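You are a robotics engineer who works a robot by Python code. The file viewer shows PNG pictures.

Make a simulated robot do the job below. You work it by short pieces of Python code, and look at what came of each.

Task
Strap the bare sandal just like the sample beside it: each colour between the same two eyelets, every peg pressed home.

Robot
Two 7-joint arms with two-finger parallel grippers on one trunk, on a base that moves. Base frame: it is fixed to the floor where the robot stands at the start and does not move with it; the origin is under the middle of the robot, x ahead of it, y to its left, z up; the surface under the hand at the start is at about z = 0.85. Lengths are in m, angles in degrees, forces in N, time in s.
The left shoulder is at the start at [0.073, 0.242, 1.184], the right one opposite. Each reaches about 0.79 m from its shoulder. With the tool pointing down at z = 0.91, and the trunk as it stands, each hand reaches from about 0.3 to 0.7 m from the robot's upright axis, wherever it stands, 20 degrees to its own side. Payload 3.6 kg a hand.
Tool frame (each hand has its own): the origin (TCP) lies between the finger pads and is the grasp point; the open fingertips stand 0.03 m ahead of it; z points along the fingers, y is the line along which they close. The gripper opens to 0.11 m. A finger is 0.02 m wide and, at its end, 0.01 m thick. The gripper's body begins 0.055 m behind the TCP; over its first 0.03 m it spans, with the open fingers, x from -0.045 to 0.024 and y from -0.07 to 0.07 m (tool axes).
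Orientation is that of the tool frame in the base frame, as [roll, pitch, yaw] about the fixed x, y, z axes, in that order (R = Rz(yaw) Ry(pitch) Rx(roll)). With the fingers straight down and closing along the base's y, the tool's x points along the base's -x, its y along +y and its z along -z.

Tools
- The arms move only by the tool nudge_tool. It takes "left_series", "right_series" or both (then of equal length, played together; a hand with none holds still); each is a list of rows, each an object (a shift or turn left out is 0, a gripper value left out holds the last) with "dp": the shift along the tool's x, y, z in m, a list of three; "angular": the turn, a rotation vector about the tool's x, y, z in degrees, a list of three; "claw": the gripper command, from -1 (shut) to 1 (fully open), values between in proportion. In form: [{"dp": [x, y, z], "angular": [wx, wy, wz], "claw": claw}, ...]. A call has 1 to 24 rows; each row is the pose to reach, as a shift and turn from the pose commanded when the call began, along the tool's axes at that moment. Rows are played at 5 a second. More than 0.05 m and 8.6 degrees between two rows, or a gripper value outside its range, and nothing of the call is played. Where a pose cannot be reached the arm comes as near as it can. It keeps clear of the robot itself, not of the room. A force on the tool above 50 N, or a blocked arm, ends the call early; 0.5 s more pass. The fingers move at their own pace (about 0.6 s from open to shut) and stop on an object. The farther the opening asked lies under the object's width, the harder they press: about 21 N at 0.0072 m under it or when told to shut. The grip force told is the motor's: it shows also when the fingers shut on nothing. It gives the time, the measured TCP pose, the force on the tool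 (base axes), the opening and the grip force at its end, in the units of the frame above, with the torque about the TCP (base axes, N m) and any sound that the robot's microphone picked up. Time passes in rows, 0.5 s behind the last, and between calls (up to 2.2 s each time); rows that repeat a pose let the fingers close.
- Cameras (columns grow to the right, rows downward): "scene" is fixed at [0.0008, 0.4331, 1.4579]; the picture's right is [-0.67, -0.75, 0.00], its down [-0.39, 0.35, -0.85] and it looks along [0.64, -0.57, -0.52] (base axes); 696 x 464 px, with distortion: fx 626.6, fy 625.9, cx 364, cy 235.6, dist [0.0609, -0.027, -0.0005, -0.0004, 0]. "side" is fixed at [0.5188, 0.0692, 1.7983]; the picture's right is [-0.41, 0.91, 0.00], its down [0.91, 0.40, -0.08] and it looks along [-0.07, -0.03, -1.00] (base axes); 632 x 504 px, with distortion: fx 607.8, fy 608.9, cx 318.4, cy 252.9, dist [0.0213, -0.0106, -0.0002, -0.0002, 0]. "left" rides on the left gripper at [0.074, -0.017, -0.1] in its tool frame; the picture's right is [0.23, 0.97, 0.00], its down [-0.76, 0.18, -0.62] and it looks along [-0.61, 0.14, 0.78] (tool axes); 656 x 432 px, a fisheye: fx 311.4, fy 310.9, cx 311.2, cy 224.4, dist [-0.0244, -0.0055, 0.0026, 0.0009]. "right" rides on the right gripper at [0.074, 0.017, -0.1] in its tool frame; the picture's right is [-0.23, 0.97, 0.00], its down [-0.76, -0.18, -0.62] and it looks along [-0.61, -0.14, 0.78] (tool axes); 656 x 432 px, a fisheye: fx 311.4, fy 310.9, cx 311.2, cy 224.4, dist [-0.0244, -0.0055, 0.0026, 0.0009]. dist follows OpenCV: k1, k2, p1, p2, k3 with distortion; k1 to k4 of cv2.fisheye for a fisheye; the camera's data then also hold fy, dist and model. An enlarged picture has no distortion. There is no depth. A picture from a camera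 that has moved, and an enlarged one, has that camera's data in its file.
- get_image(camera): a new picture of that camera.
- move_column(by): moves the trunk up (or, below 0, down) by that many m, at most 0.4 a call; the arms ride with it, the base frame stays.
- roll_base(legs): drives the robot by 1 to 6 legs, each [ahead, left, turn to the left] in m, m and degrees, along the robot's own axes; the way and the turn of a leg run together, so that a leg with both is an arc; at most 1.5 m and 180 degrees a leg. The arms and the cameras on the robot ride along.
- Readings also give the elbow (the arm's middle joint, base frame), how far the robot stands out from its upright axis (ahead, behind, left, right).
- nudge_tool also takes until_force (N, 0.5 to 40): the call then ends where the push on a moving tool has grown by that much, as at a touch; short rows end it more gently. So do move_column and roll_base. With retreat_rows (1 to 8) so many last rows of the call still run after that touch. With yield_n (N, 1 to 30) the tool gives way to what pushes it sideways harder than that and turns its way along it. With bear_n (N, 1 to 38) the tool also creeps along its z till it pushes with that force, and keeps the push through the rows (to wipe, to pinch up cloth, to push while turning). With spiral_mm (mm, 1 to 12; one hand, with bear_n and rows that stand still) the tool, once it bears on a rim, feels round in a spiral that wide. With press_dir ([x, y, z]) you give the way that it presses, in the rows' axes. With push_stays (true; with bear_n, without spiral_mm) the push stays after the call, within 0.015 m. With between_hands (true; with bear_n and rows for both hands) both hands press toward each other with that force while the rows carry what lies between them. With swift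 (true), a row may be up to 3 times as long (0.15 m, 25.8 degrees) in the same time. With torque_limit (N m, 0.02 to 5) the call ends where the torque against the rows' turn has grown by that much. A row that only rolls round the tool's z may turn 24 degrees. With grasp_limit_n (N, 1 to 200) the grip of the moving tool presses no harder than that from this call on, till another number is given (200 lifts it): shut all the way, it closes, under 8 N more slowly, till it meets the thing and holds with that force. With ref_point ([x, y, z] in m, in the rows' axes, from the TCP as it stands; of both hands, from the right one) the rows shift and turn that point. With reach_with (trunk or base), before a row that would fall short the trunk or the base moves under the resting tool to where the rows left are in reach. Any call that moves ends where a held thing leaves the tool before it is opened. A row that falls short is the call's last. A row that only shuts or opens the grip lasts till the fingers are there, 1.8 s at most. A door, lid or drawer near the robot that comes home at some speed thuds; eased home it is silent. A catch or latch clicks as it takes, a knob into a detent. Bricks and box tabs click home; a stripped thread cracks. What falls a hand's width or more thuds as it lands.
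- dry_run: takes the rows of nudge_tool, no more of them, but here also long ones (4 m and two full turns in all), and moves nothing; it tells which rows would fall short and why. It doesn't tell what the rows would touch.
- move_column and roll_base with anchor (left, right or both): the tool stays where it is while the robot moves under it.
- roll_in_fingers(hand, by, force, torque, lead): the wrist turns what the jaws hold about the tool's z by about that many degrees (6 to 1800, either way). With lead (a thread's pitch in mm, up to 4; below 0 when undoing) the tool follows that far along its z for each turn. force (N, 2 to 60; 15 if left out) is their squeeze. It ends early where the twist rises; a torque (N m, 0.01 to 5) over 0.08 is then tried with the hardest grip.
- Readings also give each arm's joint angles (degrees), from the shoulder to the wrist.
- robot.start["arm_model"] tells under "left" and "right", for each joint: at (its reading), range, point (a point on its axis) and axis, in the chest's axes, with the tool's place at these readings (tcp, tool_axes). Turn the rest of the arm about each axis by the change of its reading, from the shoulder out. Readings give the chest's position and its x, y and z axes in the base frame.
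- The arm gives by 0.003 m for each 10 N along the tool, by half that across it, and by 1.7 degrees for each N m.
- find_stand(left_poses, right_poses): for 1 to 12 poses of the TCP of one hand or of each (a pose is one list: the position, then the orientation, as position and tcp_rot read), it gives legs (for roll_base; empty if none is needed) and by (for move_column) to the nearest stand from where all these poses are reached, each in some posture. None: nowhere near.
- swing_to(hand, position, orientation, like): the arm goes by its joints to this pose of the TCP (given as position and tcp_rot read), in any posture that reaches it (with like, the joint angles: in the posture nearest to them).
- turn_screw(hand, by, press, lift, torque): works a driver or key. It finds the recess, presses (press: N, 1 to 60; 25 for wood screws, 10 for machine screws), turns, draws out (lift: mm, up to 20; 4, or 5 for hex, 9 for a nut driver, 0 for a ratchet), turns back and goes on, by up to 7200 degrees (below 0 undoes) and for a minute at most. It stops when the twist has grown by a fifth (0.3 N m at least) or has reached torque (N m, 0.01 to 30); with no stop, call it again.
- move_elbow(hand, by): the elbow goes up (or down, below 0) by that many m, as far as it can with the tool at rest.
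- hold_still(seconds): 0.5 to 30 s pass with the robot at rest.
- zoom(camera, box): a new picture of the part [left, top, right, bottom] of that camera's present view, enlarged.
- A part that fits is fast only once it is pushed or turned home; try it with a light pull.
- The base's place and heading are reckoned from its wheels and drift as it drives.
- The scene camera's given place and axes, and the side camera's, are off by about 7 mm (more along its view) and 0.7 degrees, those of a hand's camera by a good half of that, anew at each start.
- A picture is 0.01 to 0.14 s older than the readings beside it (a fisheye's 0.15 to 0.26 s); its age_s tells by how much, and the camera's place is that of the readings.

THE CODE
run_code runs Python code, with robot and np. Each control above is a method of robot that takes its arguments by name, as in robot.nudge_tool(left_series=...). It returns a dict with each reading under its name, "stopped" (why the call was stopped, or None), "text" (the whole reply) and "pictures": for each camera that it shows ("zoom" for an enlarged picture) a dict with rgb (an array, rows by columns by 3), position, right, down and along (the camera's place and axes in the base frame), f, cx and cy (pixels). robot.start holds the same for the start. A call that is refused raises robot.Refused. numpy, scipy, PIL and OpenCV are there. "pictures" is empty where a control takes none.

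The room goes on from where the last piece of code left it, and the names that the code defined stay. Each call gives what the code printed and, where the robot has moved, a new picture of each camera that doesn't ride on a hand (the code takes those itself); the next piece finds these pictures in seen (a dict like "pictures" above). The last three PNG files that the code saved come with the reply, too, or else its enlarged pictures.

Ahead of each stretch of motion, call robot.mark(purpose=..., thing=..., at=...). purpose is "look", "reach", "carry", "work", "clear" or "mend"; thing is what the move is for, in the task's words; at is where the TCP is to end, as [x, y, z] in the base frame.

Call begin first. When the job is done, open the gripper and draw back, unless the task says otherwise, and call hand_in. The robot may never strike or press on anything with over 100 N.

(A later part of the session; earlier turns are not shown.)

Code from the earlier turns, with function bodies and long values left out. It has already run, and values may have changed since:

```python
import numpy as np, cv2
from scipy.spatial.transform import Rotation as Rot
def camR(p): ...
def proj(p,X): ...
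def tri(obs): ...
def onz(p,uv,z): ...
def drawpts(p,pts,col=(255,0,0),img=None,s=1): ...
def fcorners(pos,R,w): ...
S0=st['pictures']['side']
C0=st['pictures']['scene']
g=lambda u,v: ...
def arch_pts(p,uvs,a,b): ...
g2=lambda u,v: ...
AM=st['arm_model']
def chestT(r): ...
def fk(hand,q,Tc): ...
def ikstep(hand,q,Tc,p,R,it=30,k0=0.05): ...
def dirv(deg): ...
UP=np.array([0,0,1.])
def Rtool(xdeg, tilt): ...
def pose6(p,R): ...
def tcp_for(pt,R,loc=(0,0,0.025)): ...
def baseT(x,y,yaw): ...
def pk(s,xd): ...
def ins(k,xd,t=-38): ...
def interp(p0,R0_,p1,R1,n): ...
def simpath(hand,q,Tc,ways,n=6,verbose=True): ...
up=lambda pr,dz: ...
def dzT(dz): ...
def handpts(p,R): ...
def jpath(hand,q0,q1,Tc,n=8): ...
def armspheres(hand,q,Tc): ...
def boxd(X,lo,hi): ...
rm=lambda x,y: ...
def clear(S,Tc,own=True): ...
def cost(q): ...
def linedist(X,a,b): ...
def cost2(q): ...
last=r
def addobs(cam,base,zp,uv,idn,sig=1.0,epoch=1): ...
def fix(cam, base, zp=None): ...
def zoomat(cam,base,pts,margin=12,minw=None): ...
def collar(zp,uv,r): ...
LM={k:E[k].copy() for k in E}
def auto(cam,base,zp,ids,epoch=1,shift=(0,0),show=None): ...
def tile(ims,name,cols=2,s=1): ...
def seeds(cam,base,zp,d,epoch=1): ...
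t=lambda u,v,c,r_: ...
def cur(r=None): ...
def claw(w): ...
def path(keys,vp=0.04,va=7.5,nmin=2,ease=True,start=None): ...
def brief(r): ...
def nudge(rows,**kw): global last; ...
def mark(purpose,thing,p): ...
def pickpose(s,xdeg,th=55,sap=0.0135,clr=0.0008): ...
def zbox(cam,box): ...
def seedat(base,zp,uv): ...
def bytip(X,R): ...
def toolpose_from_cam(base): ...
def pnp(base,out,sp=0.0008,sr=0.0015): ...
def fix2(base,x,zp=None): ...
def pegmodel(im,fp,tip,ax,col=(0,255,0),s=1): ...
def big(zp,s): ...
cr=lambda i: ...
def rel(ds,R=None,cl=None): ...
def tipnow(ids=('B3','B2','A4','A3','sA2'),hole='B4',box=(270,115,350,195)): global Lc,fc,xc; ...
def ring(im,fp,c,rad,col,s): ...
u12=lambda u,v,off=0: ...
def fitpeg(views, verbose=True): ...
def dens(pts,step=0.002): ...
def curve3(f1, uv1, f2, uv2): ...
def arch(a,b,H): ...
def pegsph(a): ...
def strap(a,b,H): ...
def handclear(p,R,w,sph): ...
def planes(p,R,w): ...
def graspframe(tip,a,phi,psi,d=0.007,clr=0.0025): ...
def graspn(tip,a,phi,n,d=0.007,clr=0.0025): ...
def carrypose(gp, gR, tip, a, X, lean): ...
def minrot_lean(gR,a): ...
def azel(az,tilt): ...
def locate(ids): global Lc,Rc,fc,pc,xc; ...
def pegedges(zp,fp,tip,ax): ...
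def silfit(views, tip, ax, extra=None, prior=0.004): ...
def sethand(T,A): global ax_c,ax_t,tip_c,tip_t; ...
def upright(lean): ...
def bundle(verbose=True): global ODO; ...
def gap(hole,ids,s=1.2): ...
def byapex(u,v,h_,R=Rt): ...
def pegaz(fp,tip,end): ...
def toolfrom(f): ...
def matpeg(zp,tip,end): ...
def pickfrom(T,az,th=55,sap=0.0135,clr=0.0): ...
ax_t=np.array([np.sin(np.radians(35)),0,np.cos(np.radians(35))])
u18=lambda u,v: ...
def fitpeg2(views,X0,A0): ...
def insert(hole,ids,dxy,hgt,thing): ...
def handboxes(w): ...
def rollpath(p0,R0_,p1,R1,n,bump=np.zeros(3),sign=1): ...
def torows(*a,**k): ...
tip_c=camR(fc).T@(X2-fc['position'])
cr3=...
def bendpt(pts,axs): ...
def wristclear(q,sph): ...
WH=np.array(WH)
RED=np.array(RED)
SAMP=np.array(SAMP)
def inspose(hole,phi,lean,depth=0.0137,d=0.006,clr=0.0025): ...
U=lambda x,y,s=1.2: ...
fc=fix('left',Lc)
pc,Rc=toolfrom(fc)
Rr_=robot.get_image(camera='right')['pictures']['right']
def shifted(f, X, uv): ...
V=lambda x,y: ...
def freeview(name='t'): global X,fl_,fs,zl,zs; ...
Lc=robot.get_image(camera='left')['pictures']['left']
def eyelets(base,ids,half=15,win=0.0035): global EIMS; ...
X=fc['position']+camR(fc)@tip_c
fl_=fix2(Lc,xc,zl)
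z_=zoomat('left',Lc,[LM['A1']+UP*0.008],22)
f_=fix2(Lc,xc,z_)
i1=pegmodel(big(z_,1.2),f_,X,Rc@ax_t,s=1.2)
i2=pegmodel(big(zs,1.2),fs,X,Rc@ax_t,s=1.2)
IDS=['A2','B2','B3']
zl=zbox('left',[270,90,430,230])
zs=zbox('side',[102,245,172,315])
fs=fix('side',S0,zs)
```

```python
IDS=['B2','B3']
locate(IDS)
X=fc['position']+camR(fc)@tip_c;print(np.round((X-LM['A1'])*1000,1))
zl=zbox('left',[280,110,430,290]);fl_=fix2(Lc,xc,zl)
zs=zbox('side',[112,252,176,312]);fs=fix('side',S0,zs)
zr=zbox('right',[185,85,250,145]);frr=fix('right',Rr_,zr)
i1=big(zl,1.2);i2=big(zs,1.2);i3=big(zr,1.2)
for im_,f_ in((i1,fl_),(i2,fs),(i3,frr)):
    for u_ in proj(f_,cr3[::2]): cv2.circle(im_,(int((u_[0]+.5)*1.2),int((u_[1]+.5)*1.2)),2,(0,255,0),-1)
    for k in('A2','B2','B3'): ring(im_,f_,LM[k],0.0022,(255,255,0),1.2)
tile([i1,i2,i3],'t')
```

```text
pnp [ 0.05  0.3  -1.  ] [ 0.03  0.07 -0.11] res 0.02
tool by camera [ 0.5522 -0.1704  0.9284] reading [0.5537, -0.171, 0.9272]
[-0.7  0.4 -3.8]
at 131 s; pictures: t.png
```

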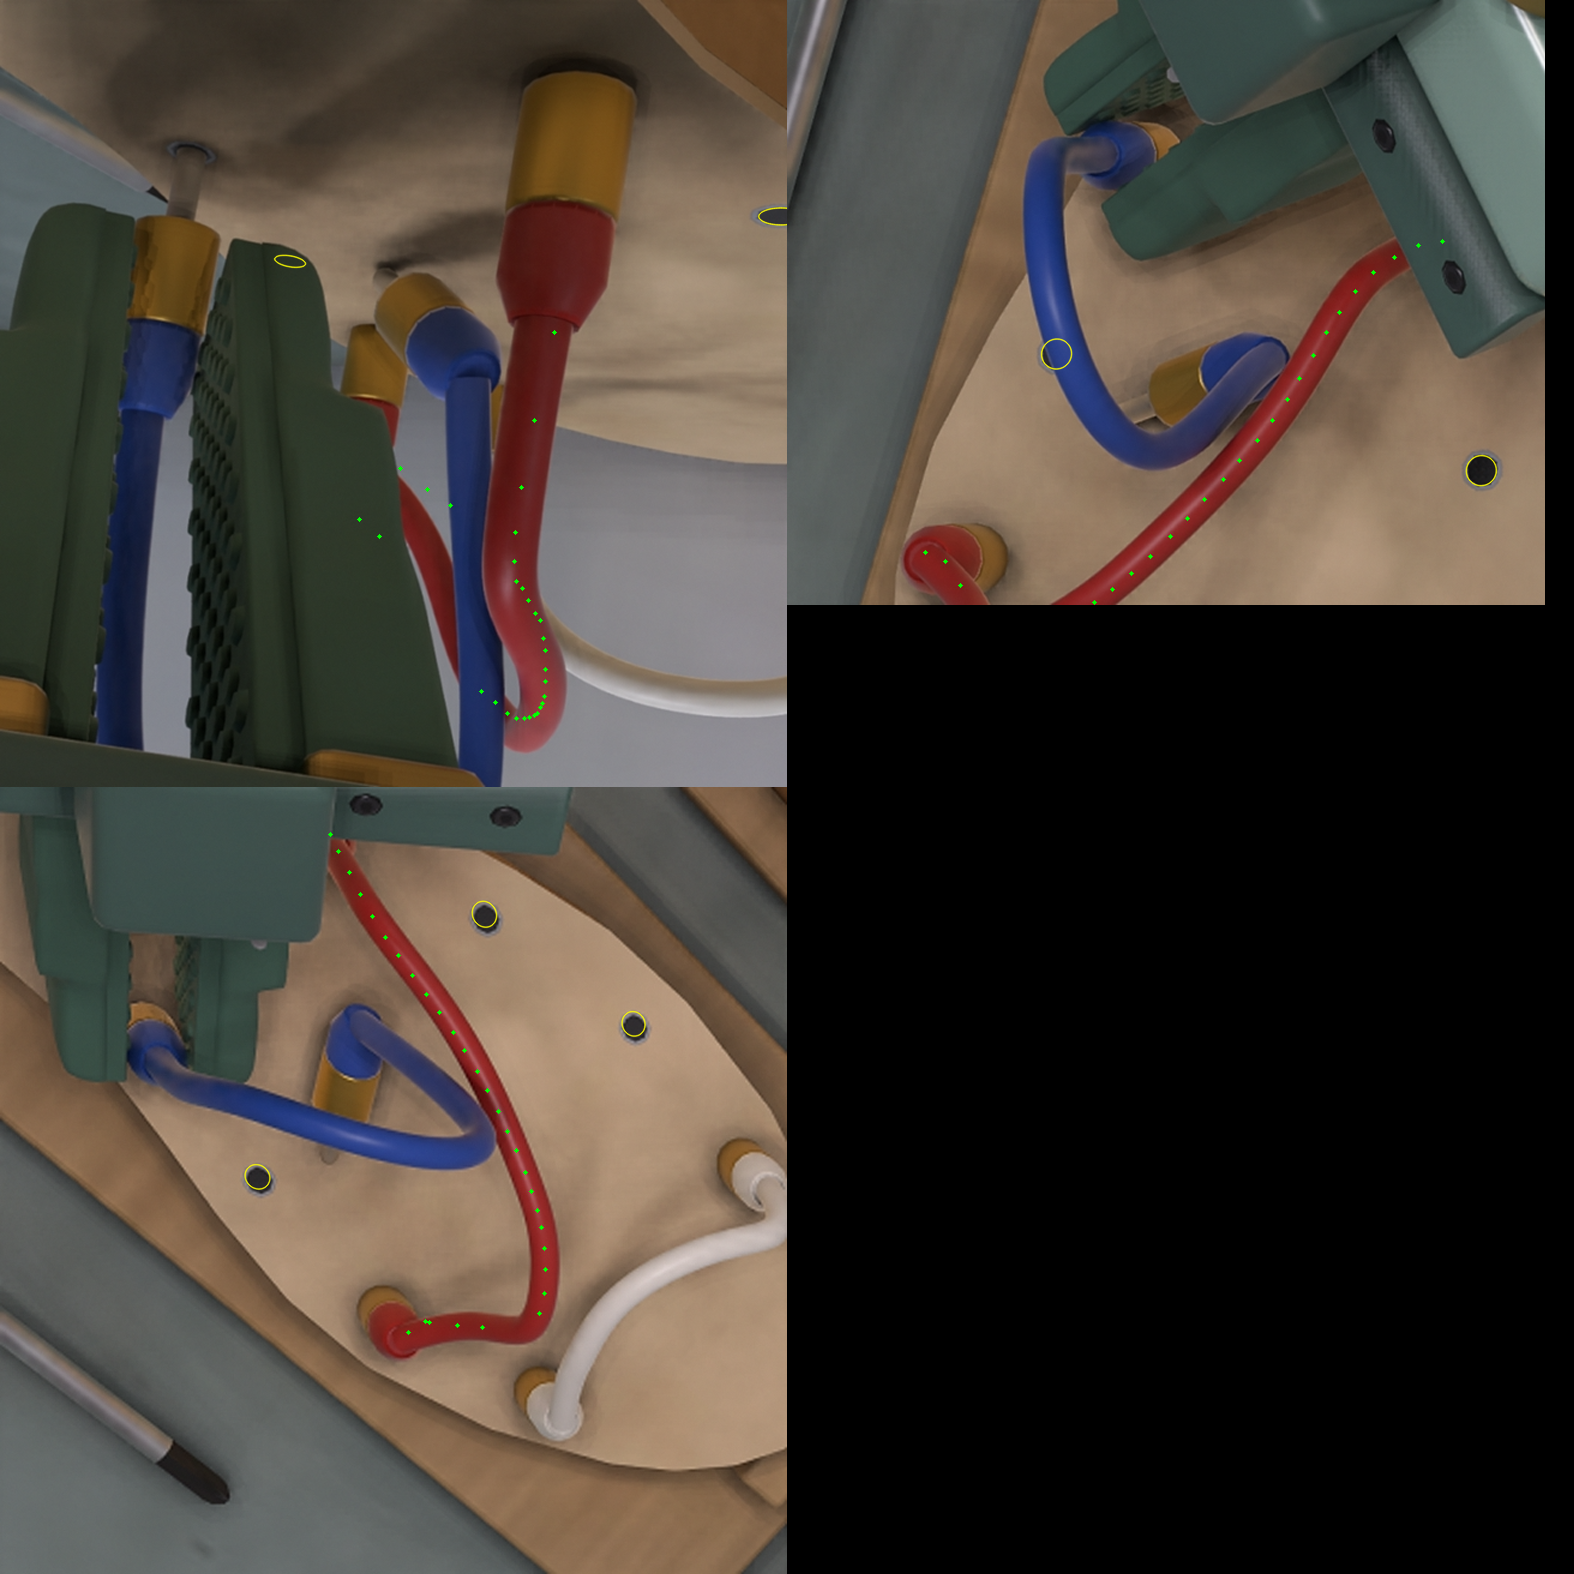

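```python
fr2=shifted(frr,LM['A2'],U(258,1179-787));fs2=shifted(fs,LM['B2'],U(1481-787,471))
Tq,Aq=fitpeg2([(fl_,{0:U(386,268),0.0362:U(473,366)}),(fs2,{0.0137:U(1172-787,398),0.0257:U(1222-787,376),0.0362:U(1265-787,356)}),(fr2,{0:U(328,1163-787),0.0137:U(341,1112-787),0.0257:U(352,1064-787),0.0362:U(360,1024-787)})],[0.605,-0.175,0.888],azel(-55,50))
print('hinge',Tq-Aq*0.0362-[0,0,0.888])
uvS=[(1112,158),(1085,153),(1055,155),(1044,185),(1044,240),(1054,310),(1075,380),(1105,428),(1145,452),(1185,443),(1220,410),(1245,378),(1265,356)]
uvR=[(155,1056),(180,1083),(220,1098),(280,1118),(350,1139),(410,1152),(455,1154),(479,1138),(468,1110),(430,1075),(390,1043),(360,1024)]
cb2=curve3(fs2,[U(x-787,y) for x,y in uvS],fr2,[U(x,y-787) for x,y in uvR])
print(np.round(cb2[::5]-[0,0,0.888],4),np.linalg.norm(np.diff(cb2,axis=0),axis=1).sum())
print(np.linalg.norm(cb2[:,None]-cr3[None],axis=2).min())
```

```text
tip [ 0.6074 -0.176   0.8865] axis [ 0.5456 -0.6037 -0.5813] az -47.9 tilt 54.5 res 0.59
hinge [ 0.5877 -0.1541  0.0196]
[[ 0.5704 -0.1857  0.0245]
 [ 0.5703 -0.1849  0.0448]
 [ 0.5723 -0.181   0.0658]
 [ 0.5765 -0.176   0.0765]
 [ 0.5805 -0.1725  0.081 ]
 [ 0.5844 -0.1692  0.0834]
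 [ 0.5884 -0.1661  0.0839]
 [ 0.592  -0.1623  0.0862]
 [ 0.5958 -0.1597  0.0828]
 [ 0.5997 -0.1588  0.0717]
 [ 0.6004 -0.1512  0.0815]
 [ 0.6007 -0.1492  0.0712]
 [ 0.5984 -0.1489  0.0591]
 [ 0.5949 -0.1504  0.0464]
 [ 0.5909 -0.152   0.0361]
 [ 0.5874 -0.1541  0.0223]] 0.18716235541056198
0.006606019498876503
at 131 s; pictures: none, as the robot has not moved
```

```python
e=X-LM['A1']
mark('work','blue strap peg',pc+[0,0,-(0.0137+e[2])])
nudge(rel([(0,0,z) for z in np.linspace(-0.0015,-(0.0137+e[2])-0.009,13)],Rc),until_force=24)
print(last['text'].split('\n')[0:3]);print([l for l in last['text'].split('\n') if 'heard' in l])
im=gap('A1',['B2','B3'])
zl=zbox('left',[280,110,430,290]);fl_=fix2(Lc,xc,zl)
zs=zbox('side',[112,252,176,312]);fs=fix('side',S0,zs)
zr=zbox('right',[185,85,250,145]);frr=fix('right',Rr_,zr)
tile([big(zl,1.2),big(zs,1.2),big(zr,1.2),im],'t')
```

```text
{'t': 134.2, 'stopped': None, 'left_position': [0.5526, -0.1705, 0.9172], 'left_tcp_rot': [-177.9, 44.6, 142.2], 'left_ft_force': [-0.5, 1.1, 13.6], 'left_wrist_torque': [-0.2, -0.27, 0.04], 'left_width': 0.0093, 'left_gripper_force': 21.1, 'left_joint angles': [86.9, 28.0, -105.2, 126.4, 45.5, -70.6, 94.3], 'left_elbow': [0.463, 0.1986, 1.1103]}
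["left joints allow a turn about the tool's z of: [320.0, -140.0]", 'heard: snap']
['t: 134.2', 'left_position: [0.5526, -0.1705, 0.9172]', 'left_tcp_rot: [-177.9, 44.6, 142.2]']
['heard: snap']
pnp [-0.24  0.49 -0.38] [0.03 0.02 0.07] res 0.01
tool by camera [ 0.5531 -0.1705  0.9164] reading [0.5526, -0.1705, 0.9172]
tip - hole mm [  0.9   0.2 -15.5]
at 134 s; pictures: scene, side, t.png
```

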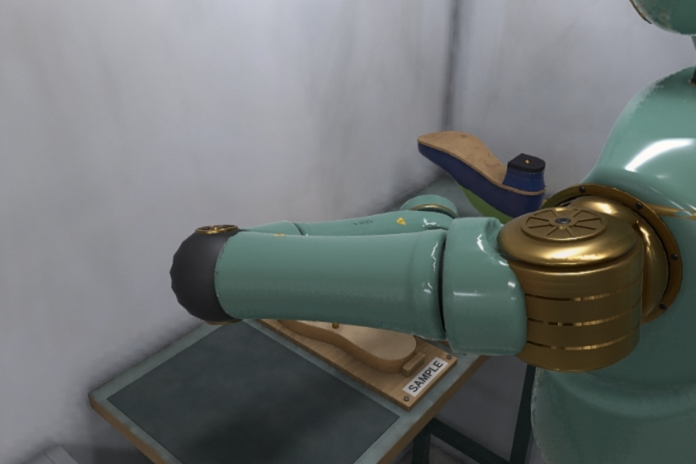

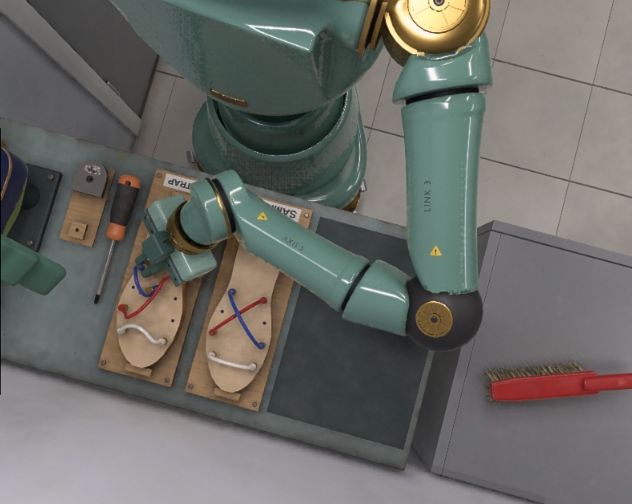

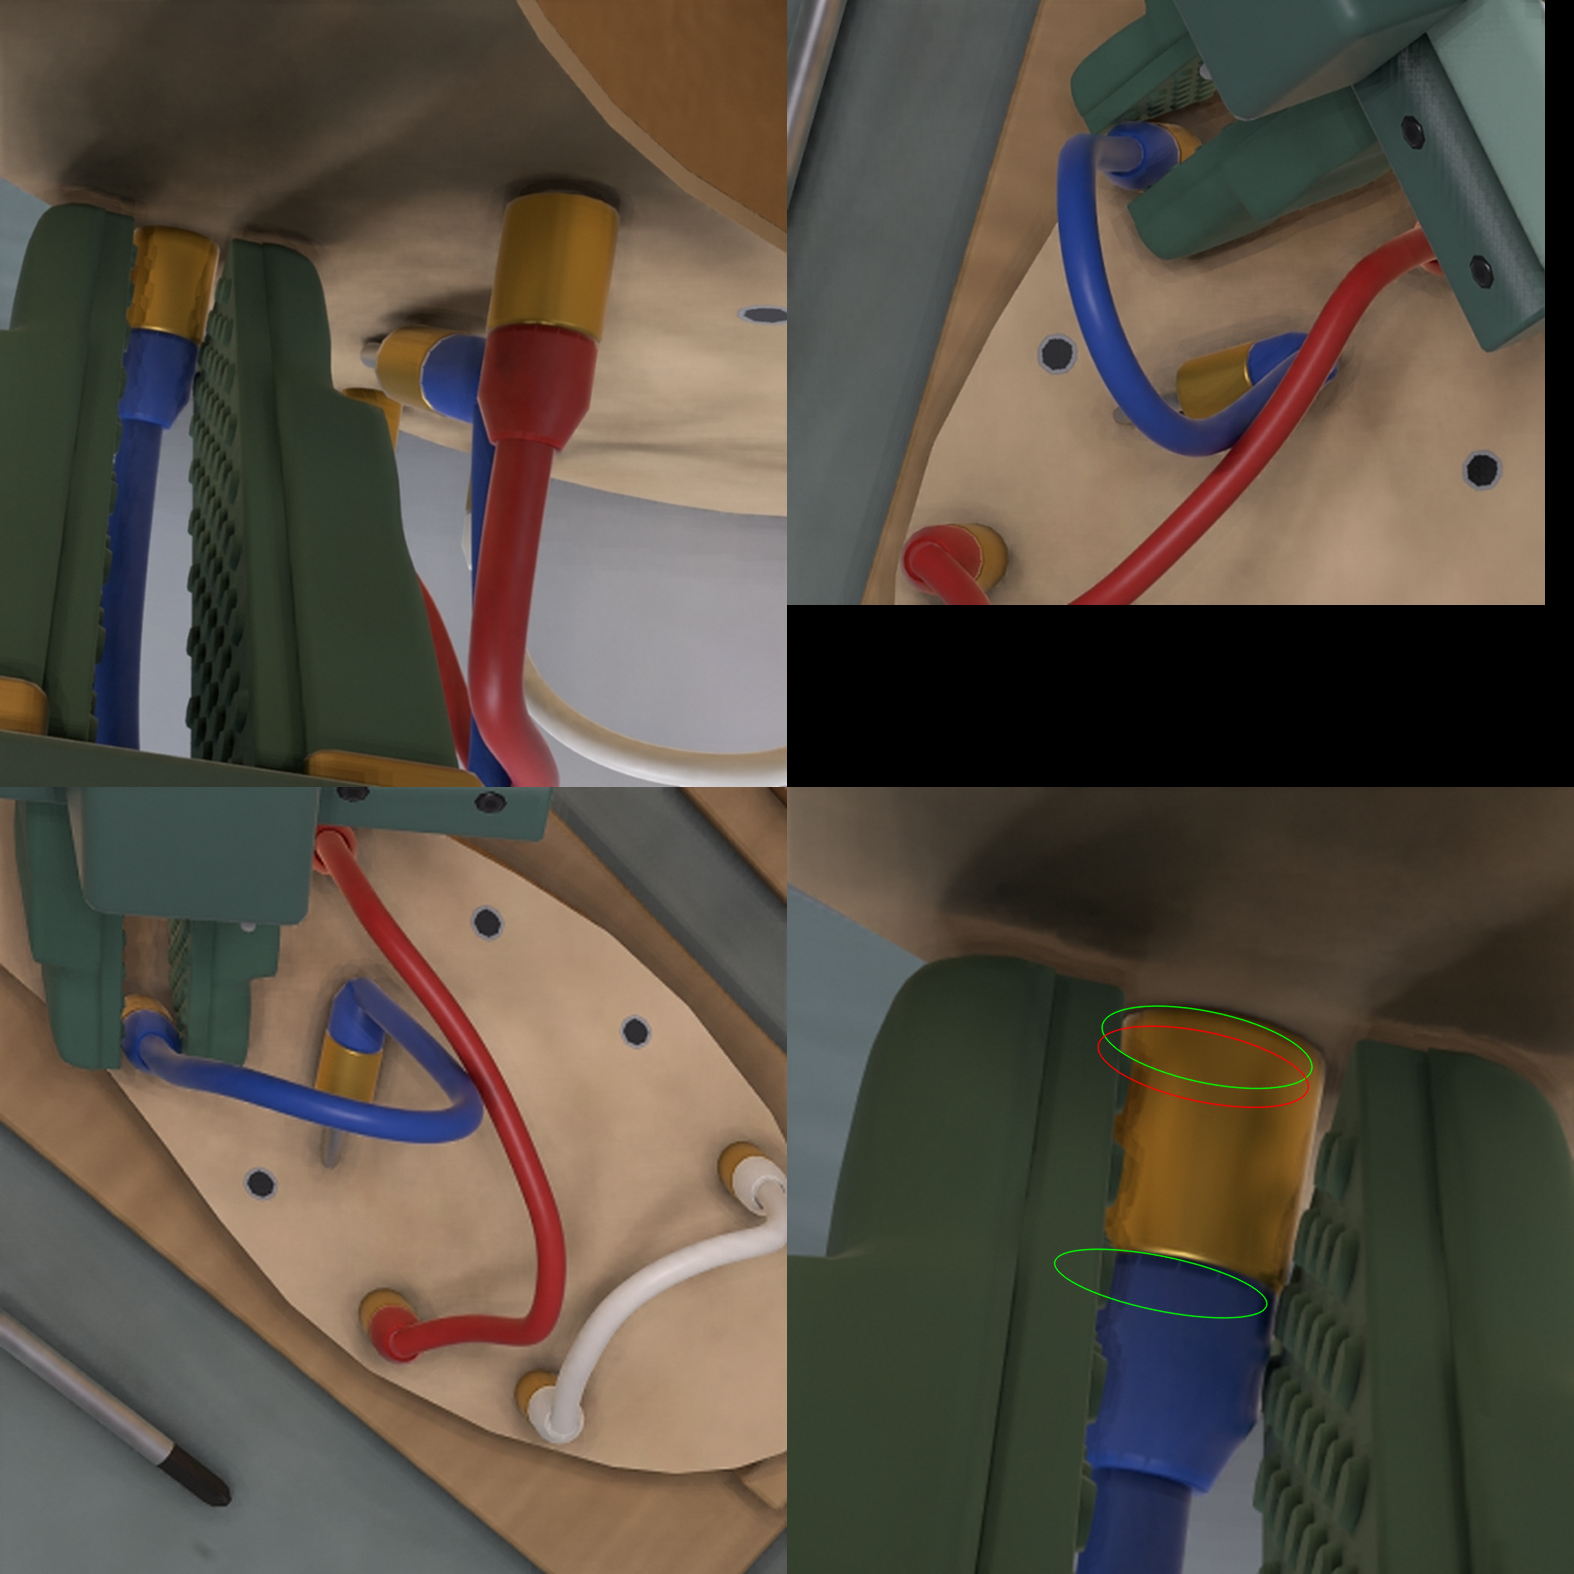

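```python
fr2=shifted(frr,LM['A2'],U(261,1185-787));fs2=shifted(fs,LM['A2'],U(1057-787,354))
Tq,Aq=fitpeg2([(fl_,{0:U(364,351)}),(fs2,{0:U(1114-787,416),0.0137:U(1188-787,391),0.0257:U(1252-787,369)}),(fr2,{0:U(329,1167-787),0.0137:U(341,1101-787),0.0257:U(352,1040-787),0.0362:U(359,990-787)})],[0.605,-0.175,0.888],azel(-55,69))
print('hinge',Tq-Aq*0.0362-[0,0,0.888])
uvS=[(1137,155),(1105,152),(1080,152),(1076,190),(1078,250),(1092,320),(1120,385),(1155,422),(1195,438),(1235,425),(1270,392),(1300,362),(1315,350)]
uvR=[(146,1047),(175,1070),(215,1082),(280,1100),(350,1118),(410,1127),(450,1123),(467,1106),(452,1078),(420,1047),(385,1013),(359,990)]
cb2=curve3(fs2,[U(x-787,y) for x,y in uvS],fr2,[U(x,y-787) for x,y in uvR])
print(np.round(cb2[::4]-[0,0,0.888],4),np.linalg.norm(np.diff(cb2,axis=0),axis=1).sum())
print(AM['left'] if isinstance(AM,dict) and 'left' in AM else AM)
```

```text
tip [ 0.6061 -0.1759  0.8889] axis [ 0.6087 -0.7079 -0.3584] az -49.3 tilt 69.0 res 0.62
hinge [ 0.5841 -0.1502  0.0139]
[[ 0.5695 -0.1863  0.0121]
 [ 0.5697 -0.1852  0.029 ]
 [ 0.5697 -0.1816  0.0538]
 [ 0.5726 -0.1772  0.0642]
 [ 0.5761 -0.1732  0.0706]
 [ 0.5791 -0.17    0.0757]
 [ 0.582  -0.1667  0.0804]
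 [ 0.585  -0.1638  0.0823]
 [ 0.5879 -0.1606  0.0841]
 [ 0.5905 -0.1572  0.0862]
 [ 0.5931 -0.1549  0.0829]
 [ 0.5963 -0.1551  0.0696]
 [ 0.5976 -0.1514  0.0689]
 [ 0.598  -0.1483  0.0651]
 [ 0.5971 -0.1471  0.0561]
 [ 0.595  -0.1474  0.0455]
 [ 0.592  -0.1482  0.0364]
 [ 0.5887 -0.1489  0.0281]
 [ 0.5857 -0.1496  0.0193]] 0.176646557028616
{'at': [118.25, 58.69, -85.7, 118.84, 156.42, -129.69, 109.7], 'range': [[-66.0, 170.0], [-23.0, 147.0], [-147.0, 147.0], [2.0, 144.0], [-164.0, 164.0], [-164.0, 164.0], [-172.0, 172.0]], 'point': [[0.0194, 0.1736, 0.0002], [0.0194, 0.2416, 0.0002], [0.0622, 0.3216, 0.0233], [0.183, 0.4931, 0.0907], [0.2421, 0.4278, 0.1306], [0.3215, 0.2582, 0.1879], [0.3297, 0.2582, 0.1335]], 'axis': [[0.0, -1.0, -0.0001], [-0.4737, -0.0001, 0.8807], [-0.4576, -0.8544, -0.2462], [0.5288, -0.0389, -0.8479], [-0.4055, 0.866, -0.2926], [-0.8808, 0.2913, 0.3734], [-0.1486, 0.0004, 0.9889]], 'slides': [False, False, False, False, False, False, False], 'tcp': [0.3497, 0.2581, 0.0], 'tool_axes': [[-0.9889, -0.0009, -0.1485], [-0.0008, 1.0, -0.0005], [0.1486, -0.0004, -0.9889]]}
at 134 s; pictures: none, as the robot has not moved
```

```python
S2=robot.get_image(camera='side')['pictures']['side'];Rr_=robot.get_image(camera='right')['pictures']['right']
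za=zbox('side',[0,130,200,330]);fa=fix('side',S0,za)
zb=zbox('right',[40,50,270,260]);fb=fix('right',Rr_,zb)
tile([big(za,1.5),big(zb,1.2)],'t')
print(za['rgb'].shape,zb['rgb'].shape)
edge=np.array([onz(fs2,U(x-787,y),0.888) for x,y in[(1057,222),(1010,305),(970,378),(935,447),(910,510),(897,560)]]);print(edge)
print('board edge',[np.round(onz(fs2,U(x-787,y),0.865),4) for x,y in[(1042,0),(955,300),(866,604)]])
```

```text
(504, 632, 3) (656, 656, 3)
[[ 0.5838 -0.1962  0.888 ]
 [ 0.5976 -0.1973  0.888 ]
 [ 0.6097 -0.1981  0.888 ]
 [ 0.6209 -0.1984  0.888 ]
 [ 0.6308 -0.1978  0.888 ]
 [ 0.6381 -0.1964  0.888 ]]
board edge [array([ 0.5561, -0.2196,  0.865 ]), array([ 0.6025, -0.2121,  0.865 ]), array([ 0.6492, -0.2047,  0.865 ])]
at 134 s; pictures: t.png
```

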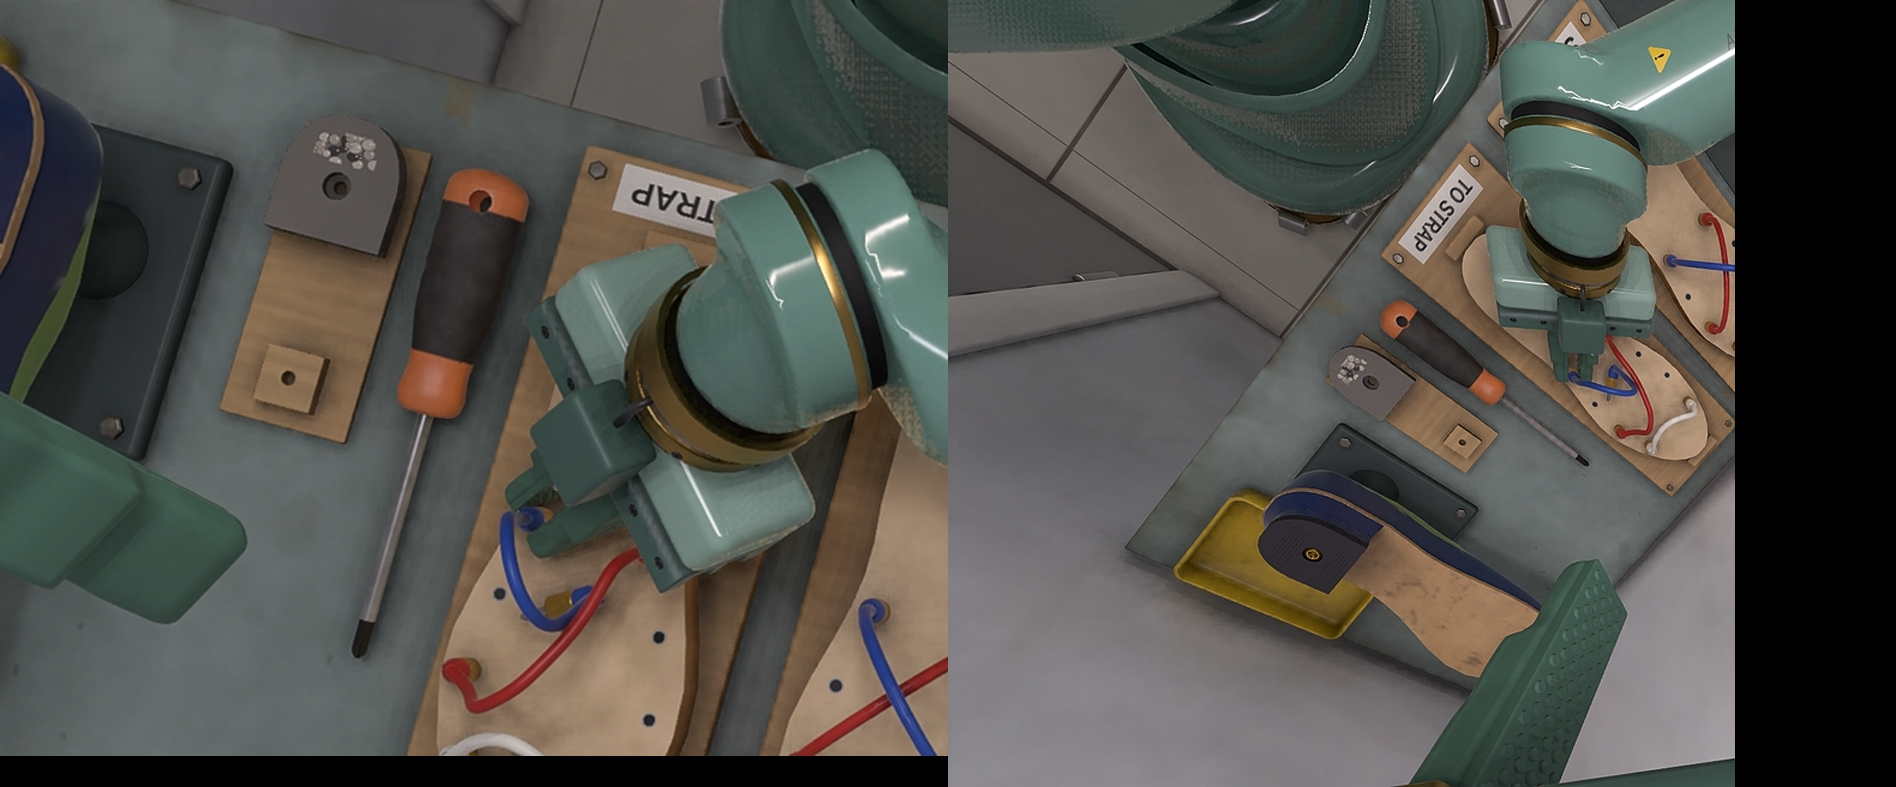

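```python
fC0=fix('scene',C0)
print('heel screw',tri([(fC0,(526,161)),(fb,U(1313-948,553))]))
print('post',onz(fa,V(105,250),0.86),onz(fb,U(1385-948,492),0.86))
for z_ in(0.95,1.0,1.04): print(z_,onz(fa,V(102,165),z_),onz(fb,U(1535-948,607),z_),onz(fC0,(419,141),z_))
print('driver tip',onz(fa,V(359,655),0.855),onz(fa,V(427,420),0.862))
BL=np.c_[cb2,np.full(len(cb2),0.0026)];BL[:,2]=np.minimum(BL[:,2],0.888+0.083)
BL=np.vstack([BL,np.array(pegsph(LM['A1']))[:4]])
azq=np.degrees(np.arctan2(Aq[1],Aq[0]))
def g1pose(tip,a,lean,roll=0,s=0.0215,zt=0.0015):
    # hand leans toward the tip side; back edge of the fingertip at s from the tip, zt above the sole
    az=np.degrees(np.arctan2(a[1],a[0]));R=Rtool(az+180,lean);R=Rot.from_rotvec(a*np.radians(roll)).as_matrix()@R
    c=tip-a*s;t=(c[2]-(0.888+zt))/(-R[2,2]);back=c+R[:,2]*t
    return back-R@np.array([0.01,0,0.03]),R
Tc=chestT(last);q=np.array(last['left_joint angles'],float)
for lean in(10,15,20,25):
  for roll in(0,-8,8):
    p_,R_=g1pose(Tq,Aq,lean,roll,0.024,0.005)
    qq=q.copy();pp,RR,_,_=fk('left',qq,Tc)
    for p2,R2_ in interp(pp,RR,p_,R_,8): qq,ep,er,pts=ikstep('left',qq,Tc,p2,R2_,it=20)
    print(lean,roll,np.round(p_,4),handclear(p_,R_,0.016,RED),handclear(p_,R_,0.016,BL),planes(p_,R_,0.016)[:2],np.round(qq).astype(int),round(ep*1000,1),np.round(pts[5],3))
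```

```text
heel screw (array([ 0.5309, -0.4077,  1.0224]), [0.0003306131681902875, 0.0003306131681902603])
post [ 0.5425 -0.4038  0.86  ] [ 0.5514 -0.401   0.86  ]
0.95 [ 0.5114 -0.3729  0.95  ] [ 0.6977 -0.368   0.95  ] [ 0.8233 -0.4649  0.95  ]
1.0 [ 0.5114 -0.3465  1.    ] [ 0.6769 -0.3484  1.    ] [ 0.7428 -0.3764  1.    ]
1.04 [ 0.5115 -0.3253  1.04  ] [ 0.6603 -0.3328  1.04  ] [ 0.6784 -0.3056  1.04  ]
driver tip [ 0.6501 -0.239   0.855 ] [ 0.5521 -0.2526  0.862 ]
10 0 [ 0.6008 -0.1697  0.9208] ('fin+', np.float64(-0.9)) ('blk-', np.float64(3.4)) ('tip+', np.float64(1.1)) [  94    3  -97   77  127 -111   58] 0.0 [ 0.622 -0.195  1.108]
10 -8 [ 0.6036 -0.1672  0.9205] ('fin+', np.float64(-2.6)) ('blk-', np.float64(4.5)) ('tip+', np.float64(-1.3)) [  92    4  -94   74  131 -111   54] 0.0 [ 0.644 -0.175  1.106]
10 8 [ 0.5979 -0.172   0.9205] ('fin+', np.float64(4.6)) ('fin-', np.float64(1.0)) ('tip-', np.float64(-1.3)) [  96    1 -100   80  123 -112   62] 0.0 [ 0.599 -0.214  1.106]
15 0 [ 0.6021 -0.1712  0.9194] ('fin+', np.float64(1.2)) ('fin-', np.float64(7.6)) ('tip+', np.float64(-0.6)) [  94   -1  -98   71  132 -117   58] 0.0 [ 0.634 -0.208  1.103]
15 -8 [ 0.6048 -0.1687  0.9191] ('fin+', np.float64(-2.6)) ('body', np.float64(9.5)) ('tip+', np.float64(-3.0)) [  92    0  -95   67  136 -117   55] 0.0 [ 0.656 -0.188  1.101]
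15 8 [ 0.5992 -0.1735  0.9191] ('fin+', np.float64(6.7)) ('fin-', np.float64(3.1)) ('tip-', np.float64(-3.0)) [  96   -3 -101   74  128 -117   62] 0.0 [ 0.611 -0.227  1.101]
20 0 [ 0.6033 -0.1725  0.9178] ('fin+', np.float64(3.1)) ('fin-', np.float64(7.9)) ('tip+', np.float64(-2.2)) [  93   -5  -99   64  137 -123   59] 0.0 [ 0.646 -0.222  1.096]
20 -8 [ 0.6059 -0.1701  0.9175] ('fin+', np.float64(-2.6)) ('tip-', np.float64(10.3)) ('tip+', np.float64(-4.6)) [  91   -4  -95   59  141 -124   56] 0.0 [ 0.668 -0.202  1.094]
20 8 [ 0.6005 -0.1747  0.9175] ('fin+', np.float64(4.7)) ('fin-', np.float64(4.3)) ('tip-', np.float64(-4.6)) [  95   -7 -102   67  134 -123   62] 0.0 [ 0.622 -0.241  1.094]
25 0 [ 0.6043 -0.1738  0.916 ] ('fin+', np.float64(1.0)) ('fin-', np.float64(8.1)) ('tip+', np.float64(-3.9)) [  93   -9 -100   56  143 -130   60] 0.0 [ 0.657 -0.235  1.088]
25 -8 [ 0.6068 -0.1715  0.9157] ('fin+', np.float64(-2.4)) ('tip-', np.float64(10.2)) ('tip+', np.float64(-6.2)) [  90   -8  -96   51  146 -133   57] 0.0 [ 0.679 -0.215  1.086]
25 8 [ 0.6017 -0.1759  0.9157] ('fin+', np.float64(1.2)) ('fin-', np.float64(5.1)) ('tip-', np.float64(-6.2)) [  94  -11 -104   60  139 -129   63] 0.0 [ 0.634 -0.253  1.086]
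at 134 s; pictures: none, as the robot has not moved
```

```python
print(np.round(SAMP[:,3].min(),4),np.round(SAMP[:,3].max(),4))
for clr in(0.0025,0.007):
  print('clr',clr)
  for phi in(20,25,30,35,40,45):
    s_=''
    for lean in range(70,215,10):
        p_,R_=inspose('B3',phi,lean,clr=clr,d=0.005)
        cl=[handclear(p_,R_,0.0095,x_) for x_ in(SAMP,WH,RED)];j=int(np.argmin([c_[1] for c_ in cl]))
        s_+=' %3d%s%s'%(cl[j][1],'SWR'[j],cl[j][0][:2])
    print('%4d'%phi,s_)
  print('    ',''.join(' %6d'%l for l in range(70,215,10)))
```

```text
0.003 0.0052
clr 0.0025
  20    5Wfi   7Wfi   8Wfi   9Wfi   9Sca  10Sca  12Wti  14Wti  11Sbo   8Sbo   8Sbo   6Rfi   1Rfi  -2Rfi  -2Rfi
  25    3Sbo   5Sbo   6Sca   4Sca   3Sca   5Sca  11Sbo   9Sbo   6Sbo   3Sbo   6Sbo   5Sbo   0Rfi  -2Rfi  -2Rfi
  30   -1Sbo   0Sbo   0Sca  -1Sca  -2Sca   1Sca   5Sbo   2Sbo   0Sbo  -1Sbo   0Sbo   2Sbo   0Rfi  -2Rfi  -2Rfi
  35   -2Sbo  -3Sbo  -3Sca  -3Sca  -1Sca   0Sbo  -1Sbo  -3Sbo  -3Sbo  -3Sbo  -3Sbo   0Sbo  -1Rfi  -2Rfi  -2Rfi
  40   -2Sbo  -3Sbo  -3Sbo  -3Sbo  -3Sbo  -3Sbo  -3Sbo  -3Sbo  -3Sbo  -3Sbo  -3Sbo  -1Sbo  -2Rfi  -2Rfi  -2Rfi
  45   -3Sbo  -3Sbo  -3Sbl  -3Sbl  -3Sbl  -3Sbl  -3Sbo  -3Sbo  -3Sbo  -3Sbo  -3Sbo  -1Sbo  -2Rfi  -2Rfi  -2Rfi
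          70     80     90    100    110    120    130    140    150    160    170    180    190    200    210
clr 0.007
  20    5Wfi   8Wfi   9Wfi  10Wfi  11Wti  11Wti  12Wti  14Wti  15Rfi  13Rfi  11Rfi   6Rfi   1Rfi  -1Rfi  -2Rfi
  25    6Wfi   7Sbo  10Sca   8Sca   7Sca   9Sca  12Wti  13Sbo  10Sbo   8Sbo   8Sbo   6Rfi   0Rfi  -2Rfi  -2Rfi
  30    2Sbo   2Sbo   4Sca   2Sca   1Sca   4Sca   9Sbo   7Sbo   4Sbo   2Sbo   2Sbo   4Sbo   0Rfi  -2Rfi  -2Rfi
  35    1Sbo  -2Sbo   0Sca  -2Sca  -3Sca   4Sbo   2Sbo   0Sbo  -1Sbo  -2Sbo  -2Sbo   2Sbo   0Rfi  -2Rfi  -2Rfi
  40    0Sbo  -3Sbo  -3Sbo  -3Sca  -1Sbo  -2Sbo  -3Sbo  -3Sbo  -3Sbo  -3Sbo  -3Sbo   1Sbo  -1Rfi  -2Rfi  -2Rfi
  45    0Sbo  -3Sbo  -3Sbo  -3Sbo  -3Sbo  -3Sbo  -3Sbo  -3Sbo  -3Sbo  -3Sbo  -3Sbo   0Sbo  -2Rfi  -2Rfi  -2Rfi
          70     80     90    100    110    120    130    140    150    160    170    180    190    200    210
at 134 s; pictures: none, as the robot has not moved
```

```python
G1=g1pose(Tq,Aq,10,4,0.0225,0.0055)
print(G1[0],handclear(*G1,0.0155,RED),handclear(*G1,0.0155,BL),planes(*G1,0.0155))
locate(['B2','B3'])
def byfin(X,R): return np.array(X)-R@np.array([0,0,0.03]),R
zt=Rc[:,2]
st0=(pc-UP*0.0055,Rc)   # commanded pose lies about this much lower while pressing
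pre1=(G1[0]-G1[1][:,2]*0.022,G1[1])
ks=[(pc+UP*0.003-zt*0.028,Rc),
    byfin([0.552,-0.175,0.888+0.070],Rtool(139,-28)),
    byfin([0.582,-0.182,0.888+0.104],Rtool(135,-8)),
    byfin([0.610,-0.184,0.888+0.075],G1[1]),pre1]
ps=path(ks,vp=0.022,va=7,start=(pc+UP*0.001,Rc))
q=np.array(last['left_joint angles'],float)
for p_,R_ in ps:
    q,ep,er,pts=ikstep('left',q,Tc,p_,R_,it=30)
    print(np.round(p_+R_[:,2]*0.03-[0,0,0.888],3),handclear(p_,R_,0.0155,RED),handclear(p_,R_,0.0155,BL),handclear(p_,R_,0.0155,SAMP),np.round(q).astype(int),round(ep*1000,1))
rows=torows([(pc,Rc),(pc+UP*0.0005,Rc),(pc+UP*0.001,Rc)]+ps,start=st0)
for r_ in rows[1:]: r_['claw']=claw(0.015)
print(len(rows),robot.dry_run(left_series=rows)['text'])
```

```text
[ 0.6003 -0.1721  0.9212] ('fin+', np.float64(2.9)) ('fin-', np.float64(4.4)) ('tip-', np.float64(0.4), 'wall', 85)
pnp [-0.23  0.5  -0.39] [0.03 0.02 0.06] res 0.01
tool by camera [ 0.5531 -0.1705  0.9164] reading [0.5526, -0.1705, 0.9172]
[ 0.562 -0.178  0.015] ('fin+', np.float64(4.3)) ('tip-', np.float64(2.6)) ('body', np.float64(23.6)) [  82   30 -100  129   47  -75   91] 0.0
[ 0.554 -0.171  0.032] ('tip+', np.float64(10.6)) ('tip-', np.float64(12.4)) ('body', np.float64(27.6)) [ 81  32 -95 132  52 -79  90] 0.0
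[ 0.553 -0.172  0.05 ] ('tip+', np.float64(14.1)) ('tip+', np.float64(8.5)) ('body', np.float64(45.9)) [ 85  30 -92 131  66 -85  88] 0.0
[ 0.552 -0.174  0.063] ('tip+', np.float64(21.9)) ('tip+', np.float64(6.3)) ('body', np.float64(64.9)) [ 89  26 -90 128  80 -89  86] 0.0
[ 0.553 -0.176  0.075] ('tip+', np.float64(31.5)) ('tip+', np.float64(6.0)) ('body', np.float64(83.2)) [ 94  23 -89 123  92 -92  84] 0.0
[ 0.561 -0.178  0.089] ('tip+', np.float64(42.9)) ('tip+', np.float64(9.3)) ('body', np.float64(104.5)) [ 98  20 -89 116 104 -94  79] 0.0
[ 0.574 -0.181  0.101] ('tip+', np.float64(51.2)) ('tip+', np.float64(14.7)) ('tip+', np.float64(122.5)) [102  16 -89 107 115 -98  73] 0.0
[ 0.585 -0.182  0.104] ('tip+', np.float64(50.5)) ('tip+', np.float64(17.2)) ('tip+', np.float64(123.4)) [ 104   12  -90   98  123 -103   69] 0.0
[ 0.595 -0.183  0.098] ('tip+', np.float64(44.2)) ('tip+', np.float64(16.3)) ('tip+', np.float64(122.1)) [ 104    7  -92   88  129 -109   66] 0.0
[ 0.606 -0.184  0.086] ('tip+', np.float64(33.0)) ('tip-', np.float64(17.7)) ('tip+', np.float64(119.8)) [ 103    1  -94   79  134 -116   63] 0.0
[ 0.61  -0.183  0.067] ('tip+', np.float64(16.6)) ('tip-', np.float64(16.0)) ('tip+', np.float64(114.1)) [ 101   -2  -96   73  135 -120   61] 0.0
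[ 0.607 -0.178  0.047] ('tip+', np.float64(6.9)) ('fin-', np.float64(14.2)) ('tip+', np.float64(106.0)) [  99   -1  -95   74  132 -118   61] 0.0
[ 0.603 -0.173  0.032] ('fin+', np.float64(4.3)) ('fin-', np.float64(7.0)) ('tip+', np.float64(99.3)) [  97    0  -95   77  129 -117   62] 0.0
[ 0.6   -0.171  0.025] ('fin+', np.float64(2.9)) ('fin-', np.float64(4.4)) ('tip+', np.float64(96.1)) [  96    1  -96   78  128 -116   62] 0.0
17 every row is in reach
at 134 s; pictures: scene, side, 522_zoom.png, 523_zoom.png
```

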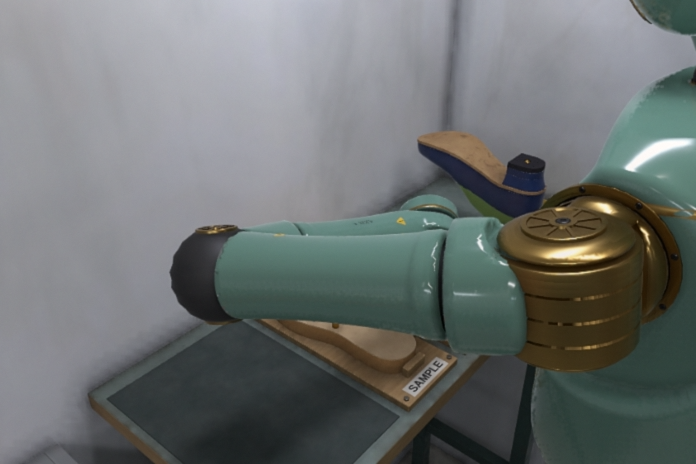

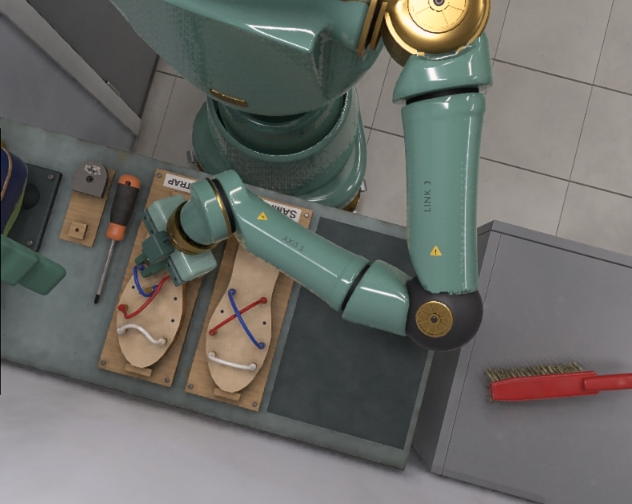

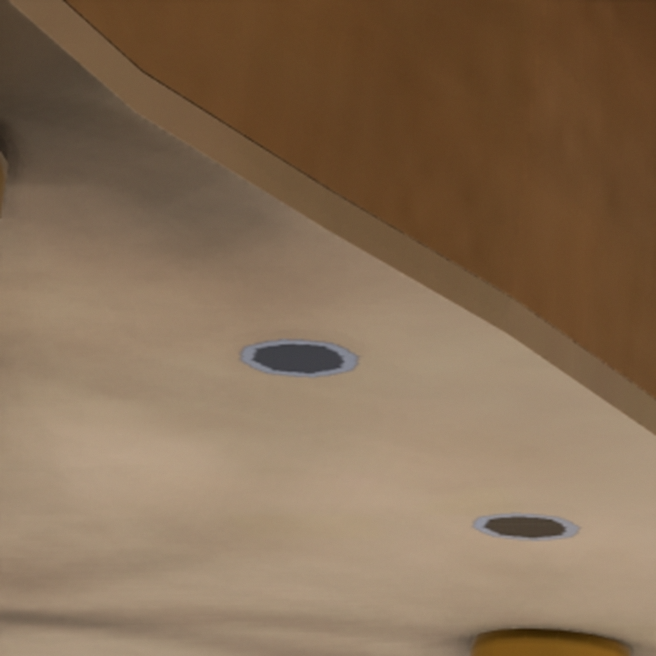

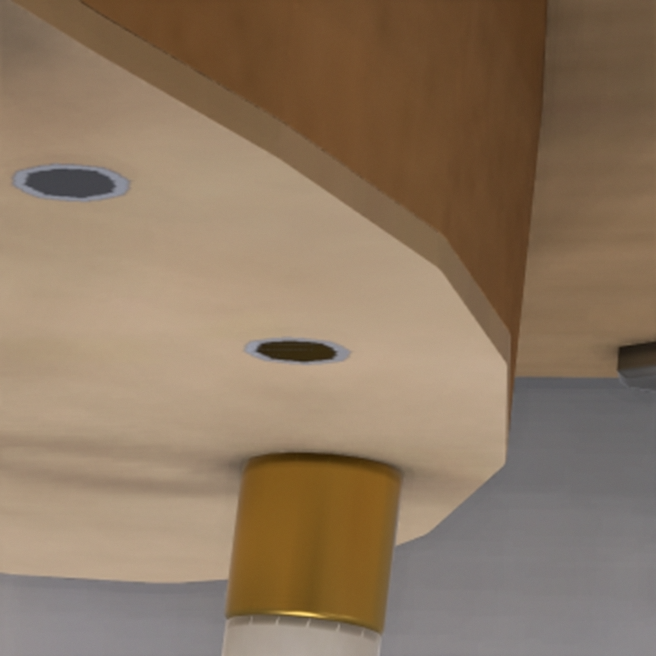

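```python
endp=pc+UP*0.003-zt*0.03
rows=torows([(pc,Rc),(pc+UP*0.0005,Rc),(pc+UP*0.001-zt*0.002,Rc),(pc+UP*0.002-zt*0.014,Rc),(pc+UP*0.003-zt*0.026,Rc),(endp,Rc)],start=st0)
for r_ in rows[1:]: r_['claw']=claw(0.015)
mark('clear','blue strap peg',endp)
nudge(rows)
locate(['B2','B3'])
z_=zoomat('left',Lc,[LM['A1']+[0,0,0.008]],15);f_=fix2(Lc,xc,z_);im=big(z_,1.2)
for hg,col in((0,(0,255,0)),(0.012,(0,255,0))): ring(im,f_,LM['A1']+[0,0,hg],0.0052,col,1.2)
zs=zbox('side',[112,252,176,312]);fs=fix('side',S0,zs);i2=pegmodel(big(zs,1.2),shifted(fs,LM['A2'],U(1057-787,354)),Tq,Aq,s=1.2)
tile([im,i2],'t')
```

```text
{'t': 135.8, 'stopped': None, 'left_position': [0.5382, -0.158, 0.9406], 'left_tcp_rot': [-178.0, 43.9, 142.3], 'left_ft_force': [-0.3, 0.0, 0.5], 'left_wrist_torque': [0.01, 0.02, 0.0], 'left_width': 0.0153, 'left_gripper_force': 0.0, 'left_joint angles': [89.6, 30.6, -104.1, 132.1, 50.1, -74.2, 95.7], 'left_elbow': [0.4605, 0.2151, 1.1293]}
["left joints allow a turn about the tool's z of: [330.0, -130.0]"]
pnp [-0.58 -0.31 -0.74] [ 0.01  0.08 -0.04] res 0.01
tool by camera [ 0.5366 -0.1581  0.9387] reading [0.5382, -0.158, 0.9406]
at 136 s; pictures: scene, side, t.png
```

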